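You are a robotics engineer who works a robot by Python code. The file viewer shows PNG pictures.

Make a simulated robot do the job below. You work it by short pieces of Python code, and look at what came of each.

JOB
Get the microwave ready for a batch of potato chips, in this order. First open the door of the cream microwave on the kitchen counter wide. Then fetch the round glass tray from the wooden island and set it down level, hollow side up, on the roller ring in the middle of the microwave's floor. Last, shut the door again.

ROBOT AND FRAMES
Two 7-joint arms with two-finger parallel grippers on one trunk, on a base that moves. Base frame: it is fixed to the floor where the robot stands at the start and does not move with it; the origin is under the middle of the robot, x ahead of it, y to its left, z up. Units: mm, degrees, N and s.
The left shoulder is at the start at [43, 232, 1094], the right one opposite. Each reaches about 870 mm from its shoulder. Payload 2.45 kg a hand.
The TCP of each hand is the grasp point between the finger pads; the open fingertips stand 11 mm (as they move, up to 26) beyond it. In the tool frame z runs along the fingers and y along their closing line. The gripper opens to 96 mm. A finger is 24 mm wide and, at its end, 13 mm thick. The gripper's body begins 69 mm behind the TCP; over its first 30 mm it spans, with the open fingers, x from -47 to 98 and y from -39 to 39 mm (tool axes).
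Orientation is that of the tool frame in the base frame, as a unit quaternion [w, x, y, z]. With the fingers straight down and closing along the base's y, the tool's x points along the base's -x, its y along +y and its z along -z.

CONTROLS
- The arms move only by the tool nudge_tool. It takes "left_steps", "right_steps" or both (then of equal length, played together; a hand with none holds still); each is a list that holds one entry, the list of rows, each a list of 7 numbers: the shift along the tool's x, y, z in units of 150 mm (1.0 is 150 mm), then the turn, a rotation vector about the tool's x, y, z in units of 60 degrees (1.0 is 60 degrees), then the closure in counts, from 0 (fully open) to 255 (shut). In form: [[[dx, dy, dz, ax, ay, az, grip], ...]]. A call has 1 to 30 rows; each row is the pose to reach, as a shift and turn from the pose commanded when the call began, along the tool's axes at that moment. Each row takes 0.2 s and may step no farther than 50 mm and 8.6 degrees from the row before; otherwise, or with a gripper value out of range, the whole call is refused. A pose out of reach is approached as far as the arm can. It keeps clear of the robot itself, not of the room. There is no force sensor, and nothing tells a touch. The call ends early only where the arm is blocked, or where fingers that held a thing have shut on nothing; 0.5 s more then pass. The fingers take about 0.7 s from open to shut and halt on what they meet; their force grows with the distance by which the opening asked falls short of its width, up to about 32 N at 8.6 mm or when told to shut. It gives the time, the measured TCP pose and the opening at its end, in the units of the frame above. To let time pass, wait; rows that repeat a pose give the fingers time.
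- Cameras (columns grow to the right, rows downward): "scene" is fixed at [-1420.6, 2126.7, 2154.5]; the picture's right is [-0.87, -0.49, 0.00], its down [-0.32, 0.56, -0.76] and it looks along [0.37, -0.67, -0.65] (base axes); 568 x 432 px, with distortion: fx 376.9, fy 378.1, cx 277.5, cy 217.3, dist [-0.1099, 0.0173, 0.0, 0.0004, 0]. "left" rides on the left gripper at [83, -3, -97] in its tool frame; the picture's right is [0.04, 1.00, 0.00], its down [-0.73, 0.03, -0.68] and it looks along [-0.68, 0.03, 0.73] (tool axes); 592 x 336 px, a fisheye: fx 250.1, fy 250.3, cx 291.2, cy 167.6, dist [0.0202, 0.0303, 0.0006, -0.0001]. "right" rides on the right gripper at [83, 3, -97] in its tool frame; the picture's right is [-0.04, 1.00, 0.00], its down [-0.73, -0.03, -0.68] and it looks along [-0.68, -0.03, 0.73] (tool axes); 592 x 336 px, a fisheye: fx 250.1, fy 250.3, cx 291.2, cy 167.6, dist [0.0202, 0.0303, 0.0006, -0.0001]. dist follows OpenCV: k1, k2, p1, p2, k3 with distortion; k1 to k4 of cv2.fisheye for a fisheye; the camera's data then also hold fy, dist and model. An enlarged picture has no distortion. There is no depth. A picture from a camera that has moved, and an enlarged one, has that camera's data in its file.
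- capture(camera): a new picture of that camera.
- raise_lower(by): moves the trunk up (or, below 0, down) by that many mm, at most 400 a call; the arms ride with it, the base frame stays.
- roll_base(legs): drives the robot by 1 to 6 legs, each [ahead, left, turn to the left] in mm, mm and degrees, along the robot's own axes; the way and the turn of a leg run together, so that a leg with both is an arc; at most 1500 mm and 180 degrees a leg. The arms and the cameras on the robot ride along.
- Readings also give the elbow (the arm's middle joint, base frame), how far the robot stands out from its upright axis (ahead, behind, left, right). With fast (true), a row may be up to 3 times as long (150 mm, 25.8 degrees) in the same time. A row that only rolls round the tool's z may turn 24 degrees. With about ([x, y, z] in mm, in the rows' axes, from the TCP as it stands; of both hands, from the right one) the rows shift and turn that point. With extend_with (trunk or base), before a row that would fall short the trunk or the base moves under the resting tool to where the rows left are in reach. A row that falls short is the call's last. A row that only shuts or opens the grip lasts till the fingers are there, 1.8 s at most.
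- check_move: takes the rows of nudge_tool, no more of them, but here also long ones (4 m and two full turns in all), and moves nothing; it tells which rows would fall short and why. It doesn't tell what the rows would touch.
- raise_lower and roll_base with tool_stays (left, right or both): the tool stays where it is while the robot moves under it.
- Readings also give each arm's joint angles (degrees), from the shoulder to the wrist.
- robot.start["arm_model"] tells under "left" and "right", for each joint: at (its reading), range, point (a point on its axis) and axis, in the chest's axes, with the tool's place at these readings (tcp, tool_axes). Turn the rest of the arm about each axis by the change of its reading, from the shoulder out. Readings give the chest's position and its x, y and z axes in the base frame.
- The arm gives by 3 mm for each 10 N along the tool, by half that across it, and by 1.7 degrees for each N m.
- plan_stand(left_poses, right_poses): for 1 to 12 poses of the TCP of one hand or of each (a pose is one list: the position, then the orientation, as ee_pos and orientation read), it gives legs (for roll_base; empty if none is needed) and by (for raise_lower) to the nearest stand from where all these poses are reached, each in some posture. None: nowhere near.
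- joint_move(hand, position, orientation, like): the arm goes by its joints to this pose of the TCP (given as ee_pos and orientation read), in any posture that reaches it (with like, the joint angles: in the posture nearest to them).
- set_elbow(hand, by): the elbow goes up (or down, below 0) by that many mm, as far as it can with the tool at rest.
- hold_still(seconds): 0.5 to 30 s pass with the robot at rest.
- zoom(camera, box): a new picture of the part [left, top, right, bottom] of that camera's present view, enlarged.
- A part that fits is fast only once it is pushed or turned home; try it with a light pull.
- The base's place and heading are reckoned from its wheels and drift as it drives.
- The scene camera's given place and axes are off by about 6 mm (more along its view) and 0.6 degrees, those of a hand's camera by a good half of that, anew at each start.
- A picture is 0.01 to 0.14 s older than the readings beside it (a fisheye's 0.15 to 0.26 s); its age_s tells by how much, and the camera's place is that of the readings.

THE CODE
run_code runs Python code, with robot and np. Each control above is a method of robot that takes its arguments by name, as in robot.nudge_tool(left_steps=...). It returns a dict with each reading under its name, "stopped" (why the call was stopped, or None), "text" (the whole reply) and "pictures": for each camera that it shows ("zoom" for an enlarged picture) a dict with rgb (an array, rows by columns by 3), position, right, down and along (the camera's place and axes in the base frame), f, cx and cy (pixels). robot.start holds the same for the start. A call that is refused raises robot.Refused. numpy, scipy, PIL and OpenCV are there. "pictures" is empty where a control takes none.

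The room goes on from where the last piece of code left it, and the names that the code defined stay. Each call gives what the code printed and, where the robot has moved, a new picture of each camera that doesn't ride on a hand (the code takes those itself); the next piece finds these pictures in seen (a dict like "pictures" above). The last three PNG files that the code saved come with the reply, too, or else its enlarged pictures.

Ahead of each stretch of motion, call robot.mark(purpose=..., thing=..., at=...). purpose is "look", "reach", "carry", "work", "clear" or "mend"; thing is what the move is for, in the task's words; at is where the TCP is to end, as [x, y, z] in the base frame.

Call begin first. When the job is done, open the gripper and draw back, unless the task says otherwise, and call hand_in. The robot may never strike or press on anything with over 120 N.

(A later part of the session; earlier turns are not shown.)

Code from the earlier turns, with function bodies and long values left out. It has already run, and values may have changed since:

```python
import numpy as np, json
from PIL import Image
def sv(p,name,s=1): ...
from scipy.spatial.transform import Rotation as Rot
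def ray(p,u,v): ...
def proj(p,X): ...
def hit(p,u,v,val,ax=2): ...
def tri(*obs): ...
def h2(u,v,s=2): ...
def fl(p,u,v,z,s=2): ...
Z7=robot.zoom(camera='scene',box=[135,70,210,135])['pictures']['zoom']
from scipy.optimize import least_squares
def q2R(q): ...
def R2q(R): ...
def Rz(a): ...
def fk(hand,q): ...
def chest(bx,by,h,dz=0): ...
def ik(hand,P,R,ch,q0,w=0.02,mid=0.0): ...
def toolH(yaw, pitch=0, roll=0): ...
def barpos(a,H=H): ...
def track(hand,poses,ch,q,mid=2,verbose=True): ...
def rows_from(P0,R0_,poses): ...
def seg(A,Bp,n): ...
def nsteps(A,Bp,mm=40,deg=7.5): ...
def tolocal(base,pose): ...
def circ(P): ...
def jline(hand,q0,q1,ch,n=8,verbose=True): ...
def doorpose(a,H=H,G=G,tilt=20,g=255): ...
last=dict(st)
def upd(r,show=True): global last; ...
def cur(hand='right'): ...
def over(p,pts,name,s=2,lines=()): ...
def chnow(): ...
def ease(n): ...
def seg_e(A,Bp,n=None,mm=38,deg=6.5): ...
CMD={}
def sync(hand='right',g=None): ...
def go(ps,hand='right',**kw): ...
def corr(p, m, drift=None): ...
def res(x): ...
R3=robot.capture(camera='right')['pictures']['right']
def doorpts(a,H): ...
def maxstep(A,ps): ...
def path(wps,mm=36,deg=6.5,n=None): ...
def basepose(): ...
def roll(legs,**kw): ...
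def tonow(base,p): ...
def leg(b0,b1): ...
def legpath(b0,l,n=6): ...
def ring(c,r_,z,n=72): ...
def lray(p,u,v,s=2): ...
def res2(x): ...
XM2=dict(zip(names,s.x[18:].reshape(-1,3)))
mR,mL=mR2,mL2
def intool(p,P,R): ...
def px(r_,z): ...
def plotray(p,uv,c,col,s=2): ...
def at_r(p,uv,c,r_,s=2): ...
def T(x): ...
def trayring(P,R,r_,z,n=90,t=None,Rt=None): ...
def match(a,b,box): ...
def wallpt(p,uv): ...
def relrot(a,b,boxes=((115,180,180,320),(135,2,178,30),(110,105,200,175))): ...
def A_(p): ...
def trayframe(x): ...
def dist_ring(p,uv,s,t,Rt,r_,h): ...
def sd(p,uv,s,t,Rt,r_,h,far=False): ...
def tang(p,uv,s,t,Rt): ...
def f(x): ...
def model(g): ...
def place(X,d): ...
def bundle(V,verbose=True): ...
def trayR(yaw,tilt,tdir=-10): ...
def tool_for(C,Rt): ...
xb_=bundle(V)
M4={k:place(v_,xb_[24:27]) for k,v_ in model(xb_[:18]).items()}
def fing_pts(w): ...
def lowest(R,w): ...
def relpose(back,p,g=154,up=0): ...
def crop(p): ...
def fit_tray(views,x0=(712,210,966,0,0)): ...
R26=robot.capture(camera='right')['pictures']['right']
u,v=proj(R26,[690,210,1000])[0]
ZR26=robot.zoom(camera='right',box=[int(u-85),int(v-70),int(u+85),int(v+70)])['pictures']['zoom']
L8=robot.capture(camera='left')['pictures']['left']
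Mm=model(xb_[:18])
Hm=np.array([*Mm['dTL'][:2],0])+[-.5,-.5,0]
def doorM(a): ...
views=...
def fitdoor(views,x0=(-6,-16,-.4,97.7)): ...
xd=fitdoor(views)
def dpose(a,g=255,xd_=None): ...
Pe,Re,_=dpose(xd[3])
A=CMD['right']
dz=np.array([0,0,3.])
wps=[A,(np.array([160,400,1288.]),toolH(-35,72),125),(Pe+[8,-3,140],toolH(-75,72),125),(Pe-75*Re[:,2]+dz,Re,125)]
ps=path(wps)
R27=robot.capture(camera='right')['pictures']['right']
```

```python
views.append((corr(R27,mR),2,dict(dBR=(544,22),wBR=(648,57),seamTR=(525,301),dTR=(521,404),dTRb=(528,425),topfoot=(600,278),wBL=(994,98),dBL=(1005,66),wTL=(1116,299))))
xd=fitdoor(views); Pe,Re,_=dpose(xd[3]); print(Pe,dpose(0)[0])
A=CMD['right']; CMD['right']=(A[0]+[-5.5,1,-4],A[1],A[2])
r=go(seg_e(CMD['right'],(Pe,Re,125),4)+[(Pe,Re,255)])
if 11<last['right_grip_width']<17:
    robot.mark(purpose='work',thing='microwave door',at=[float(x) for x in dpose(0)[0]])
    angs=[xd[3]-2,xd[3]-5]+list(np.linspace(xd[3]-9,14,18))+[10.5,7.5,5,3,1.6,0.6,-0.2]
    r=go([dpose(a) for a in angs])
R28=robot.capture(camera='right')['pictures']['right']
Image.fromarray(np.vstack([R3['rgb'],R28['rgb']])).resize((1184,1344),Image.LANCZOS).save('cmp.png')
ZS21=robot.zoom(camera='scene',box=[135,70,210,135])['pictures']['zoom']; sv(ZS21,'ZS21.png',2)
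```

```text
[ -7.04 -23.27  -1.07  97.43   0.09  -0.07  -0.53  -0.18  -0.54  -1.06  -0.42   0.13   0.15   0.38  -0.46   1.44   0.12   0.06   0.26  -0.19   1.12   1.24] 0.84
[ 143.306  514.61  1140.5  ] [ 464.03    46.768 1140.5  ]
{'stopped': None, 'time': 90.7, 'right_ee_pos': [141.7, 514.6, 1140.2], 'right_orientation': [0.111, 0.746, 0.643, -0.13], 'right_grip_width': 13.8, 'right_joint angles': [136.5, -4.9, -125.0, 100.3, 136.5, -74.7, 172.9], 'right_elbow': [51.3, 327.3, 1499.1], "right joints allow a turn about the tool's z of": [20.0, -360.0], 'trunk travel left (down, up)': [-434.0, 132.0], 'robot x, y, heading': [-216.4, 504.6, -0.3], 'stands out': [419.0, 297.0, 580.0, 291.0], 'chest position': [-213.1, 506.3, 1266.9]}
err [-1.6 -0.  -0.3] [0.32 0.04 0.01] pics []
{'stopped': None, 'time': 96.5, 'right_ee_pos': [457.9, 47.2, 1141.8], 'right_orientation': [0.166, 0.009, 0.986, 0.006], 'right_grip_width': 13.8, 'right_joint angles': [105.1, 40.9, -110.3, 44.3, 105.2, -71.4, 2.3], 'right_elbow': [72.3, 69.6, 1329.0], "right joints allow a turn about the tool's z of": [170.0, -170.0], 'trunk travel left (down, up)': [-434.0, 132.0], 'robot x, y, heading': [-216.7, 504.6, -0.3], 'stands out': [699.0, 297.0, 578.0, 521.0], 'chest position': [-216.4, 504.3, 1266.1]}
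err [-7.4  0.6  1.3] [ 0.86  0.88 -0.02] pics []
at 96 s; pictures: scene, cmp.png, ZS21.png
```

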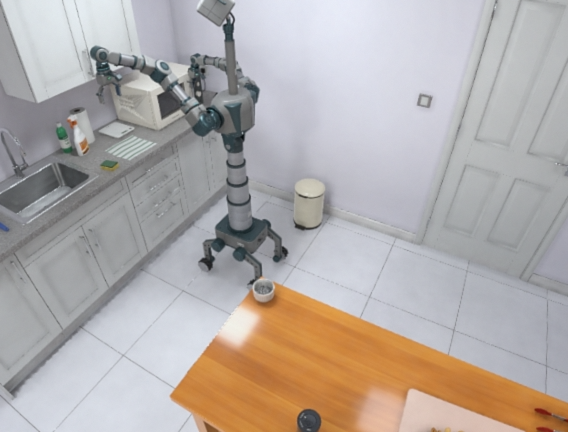

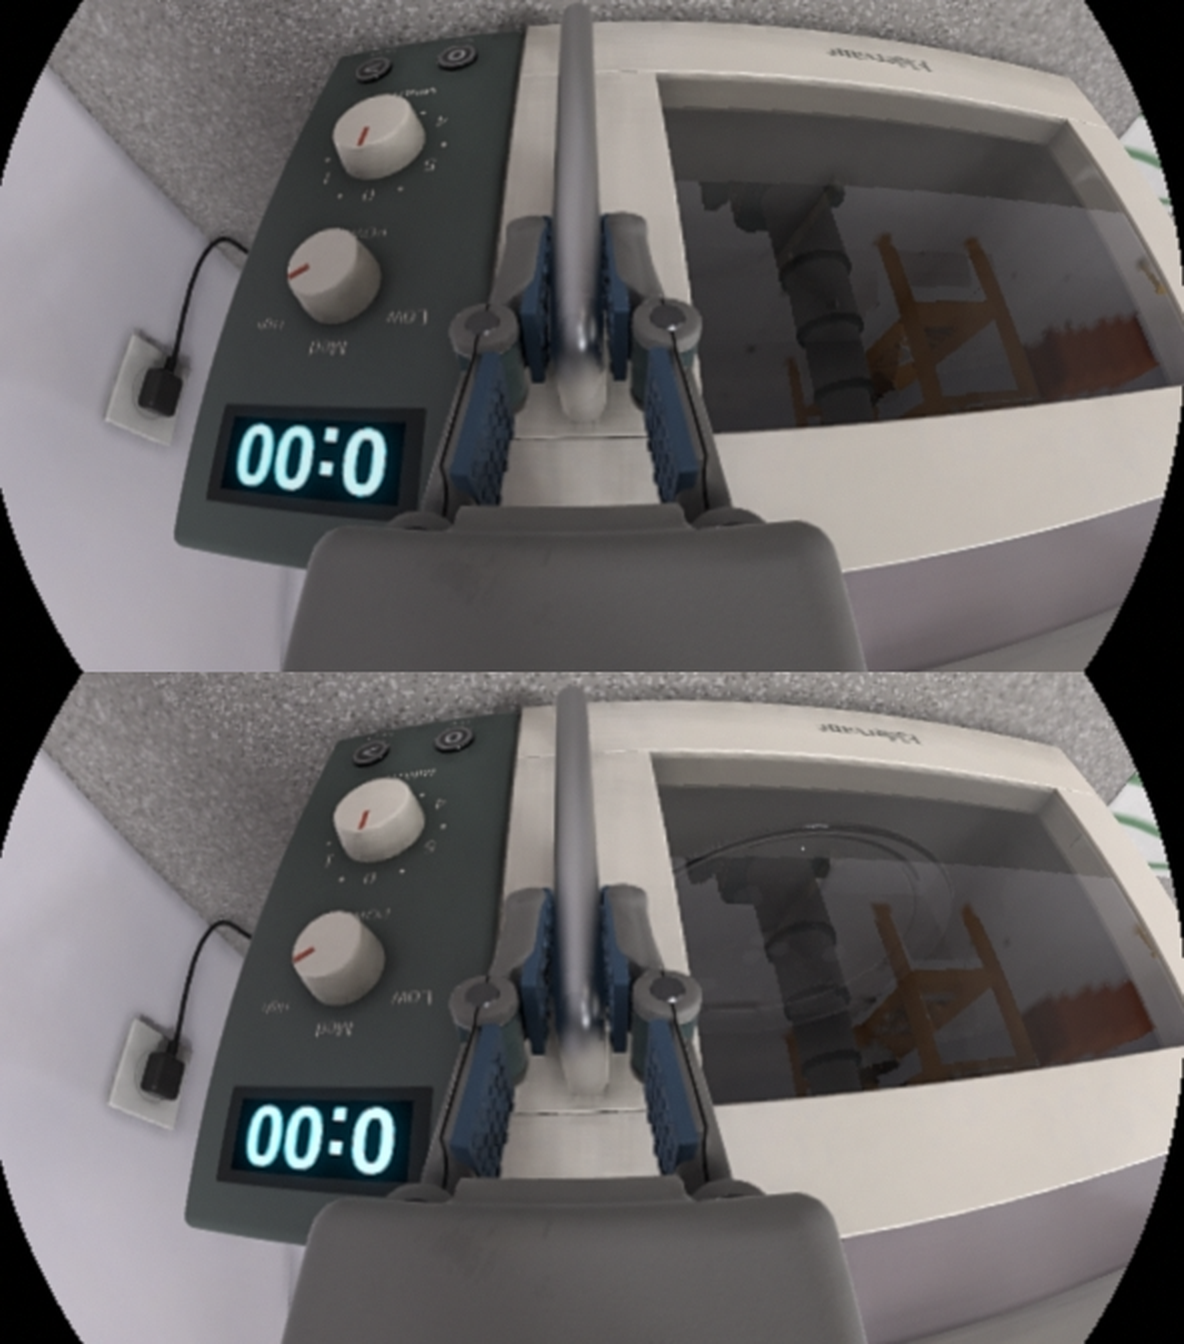

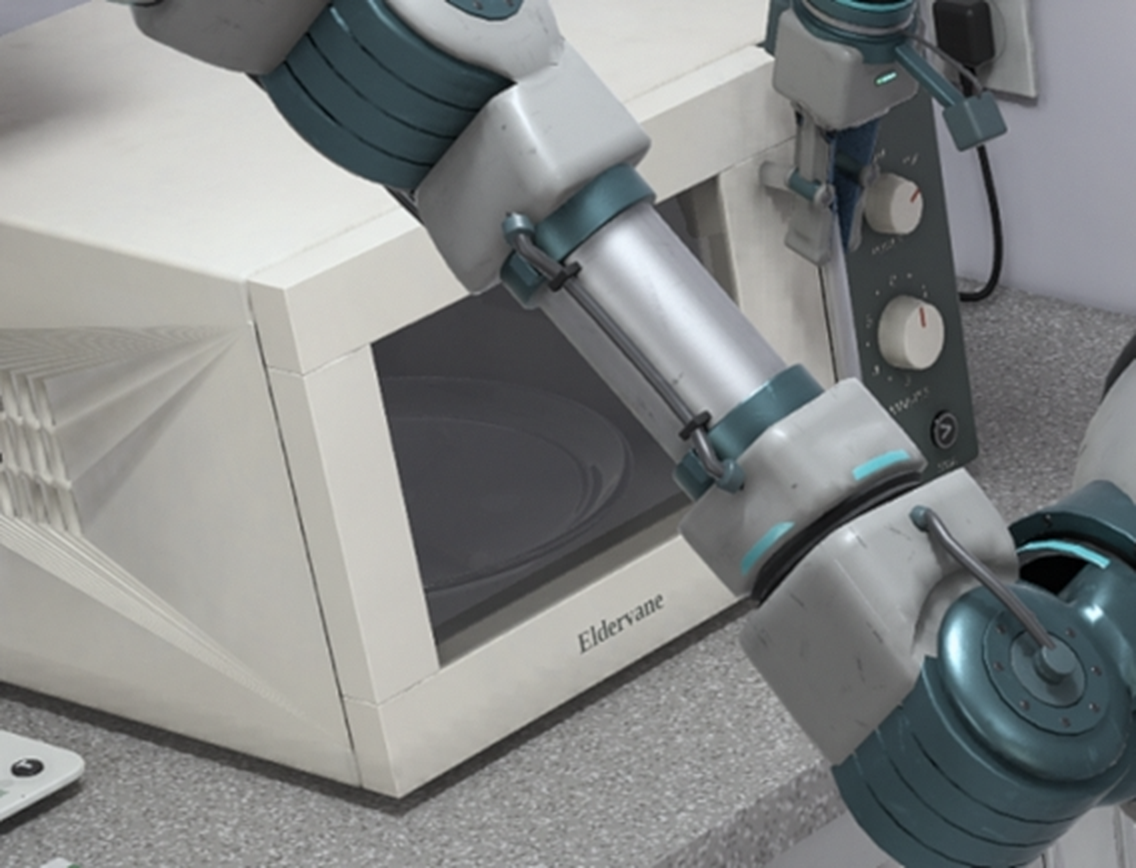

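```python
A=CMD['right']; P0=A[0]+[-4,0,0]; Rr=A[1]
end=np.array([300,110,1280.])
robot.mark(purpose='clear',thing='microwave door handle',at=[float(x) for x in end])
ps=[(P0,Rr,200),(P0,Rr,125)]+path([(P0,Rr,125),(P0-70*Rr[:,2]+[-10,0,0],Rr,110),(end,Rr,0)])
r=go(ps)
R29=robot.capture(camera='right')['pictures']['right']; sv(R29,'R29.png',2)
ZS22=robot.zoom(camera='scene',box=[135,70,210,135])['pictures']['zoom']
Image.fromarray(np.hstack([Z7['rgb'],ZS22['rgb']])).resize((1704,651),Image.LANCZOS).save('cmp.png')
u,v=proj(R29,[515,20,1200])[0]
ZR29=robot.zoom(camera='right',box=[int(u-35),int(v-35),int(u+35),int(v+35)])['pictures']['zoom']; sv(ZR29,'ZR29.png',1.5)
```

```text
{'stopped': None, 'time': 99.4, 'right_ee_pos': [299.4, 106.8, 1280.9], 'right_orientation': [0.174, 0.007, 0.985, 0.003], 'right_grip_width': 95.9, 'right_joint angles': [133.9, 61.9, -113.2, 93.3, 100.7, -86.9, 29.5], 'right_elbow': [-56.4, -18.7, 1386.3], "right joints allow a turn about the tool's z of": [140.0, -200.0], 'trunk travel left (down, up)': [-434.0, 132.0], 'robot x, y, heading': [-216.4, 504.6, -0.3], 'stands out': [535.0, 297.0, 577.0, 597.0], 'chest position': [-212.2, 502.6, 1266.9]}
err [-0.6 -3.2  0.9] [ 0.48 -0.04  0.14] pics []
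at 99 s; pictures: scene, R29.png, cmp.png, ZR29.png
```

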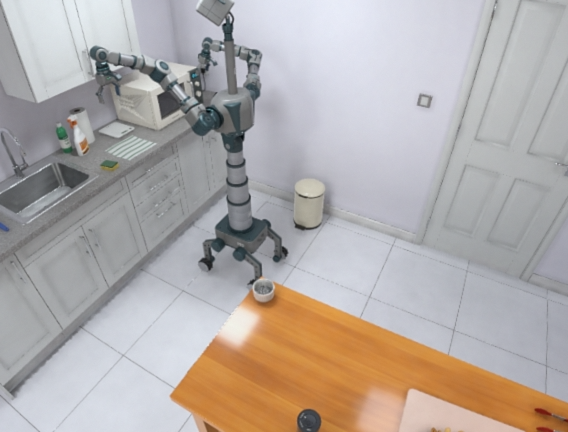

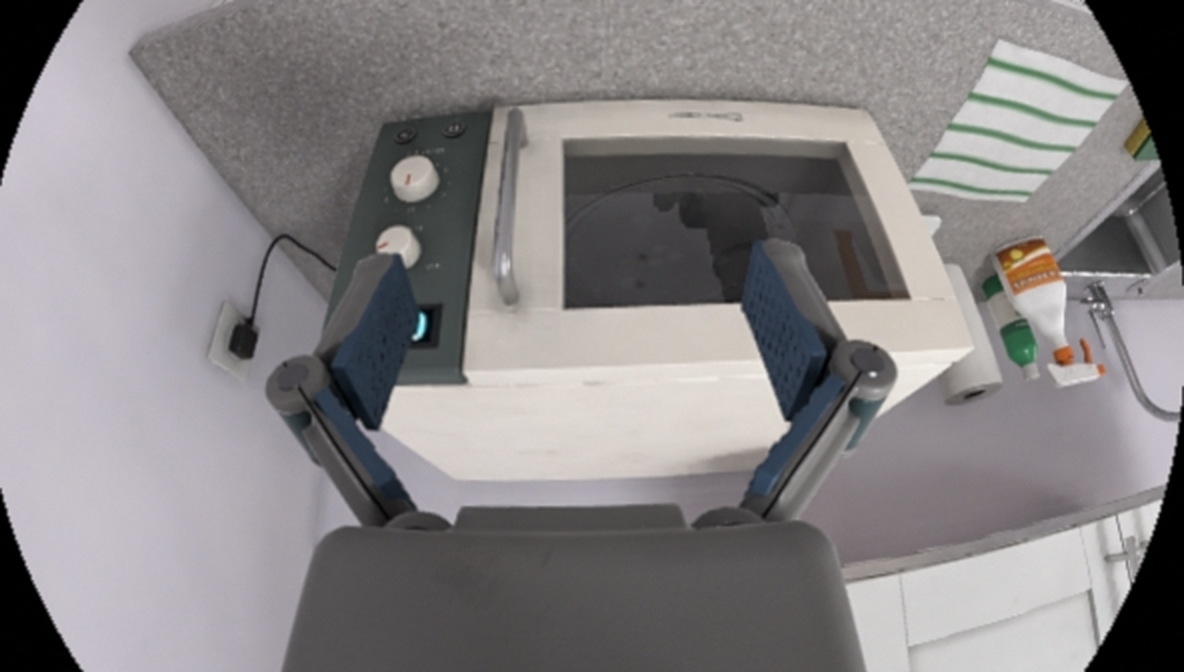

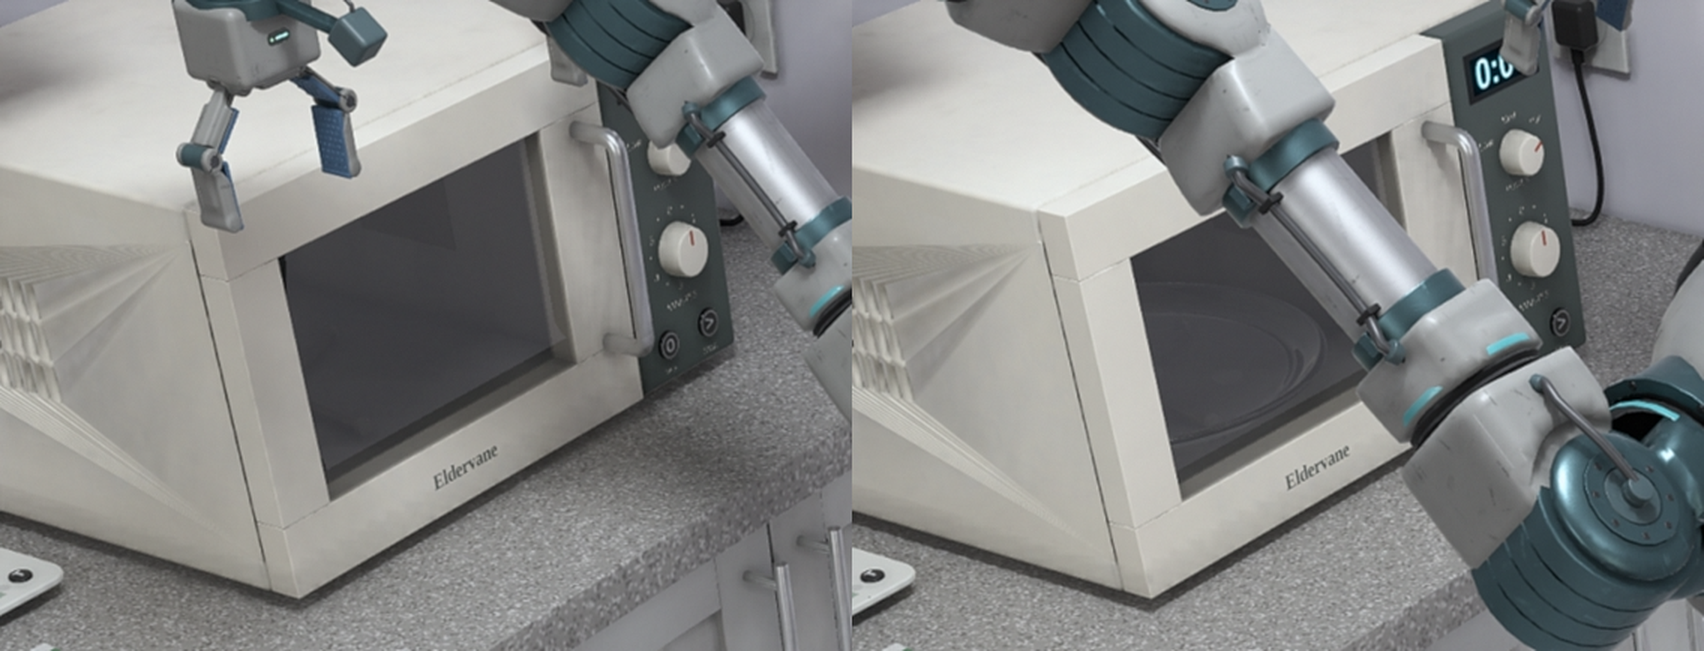

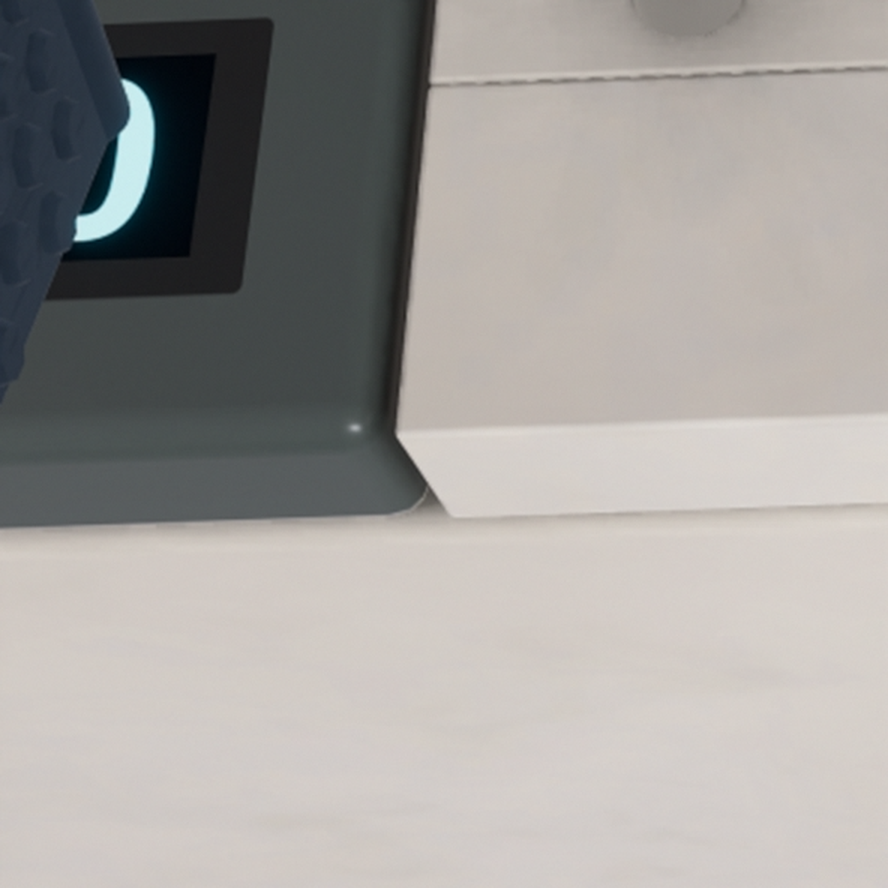

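Request:
hand_in()

```text
Handed in.
```

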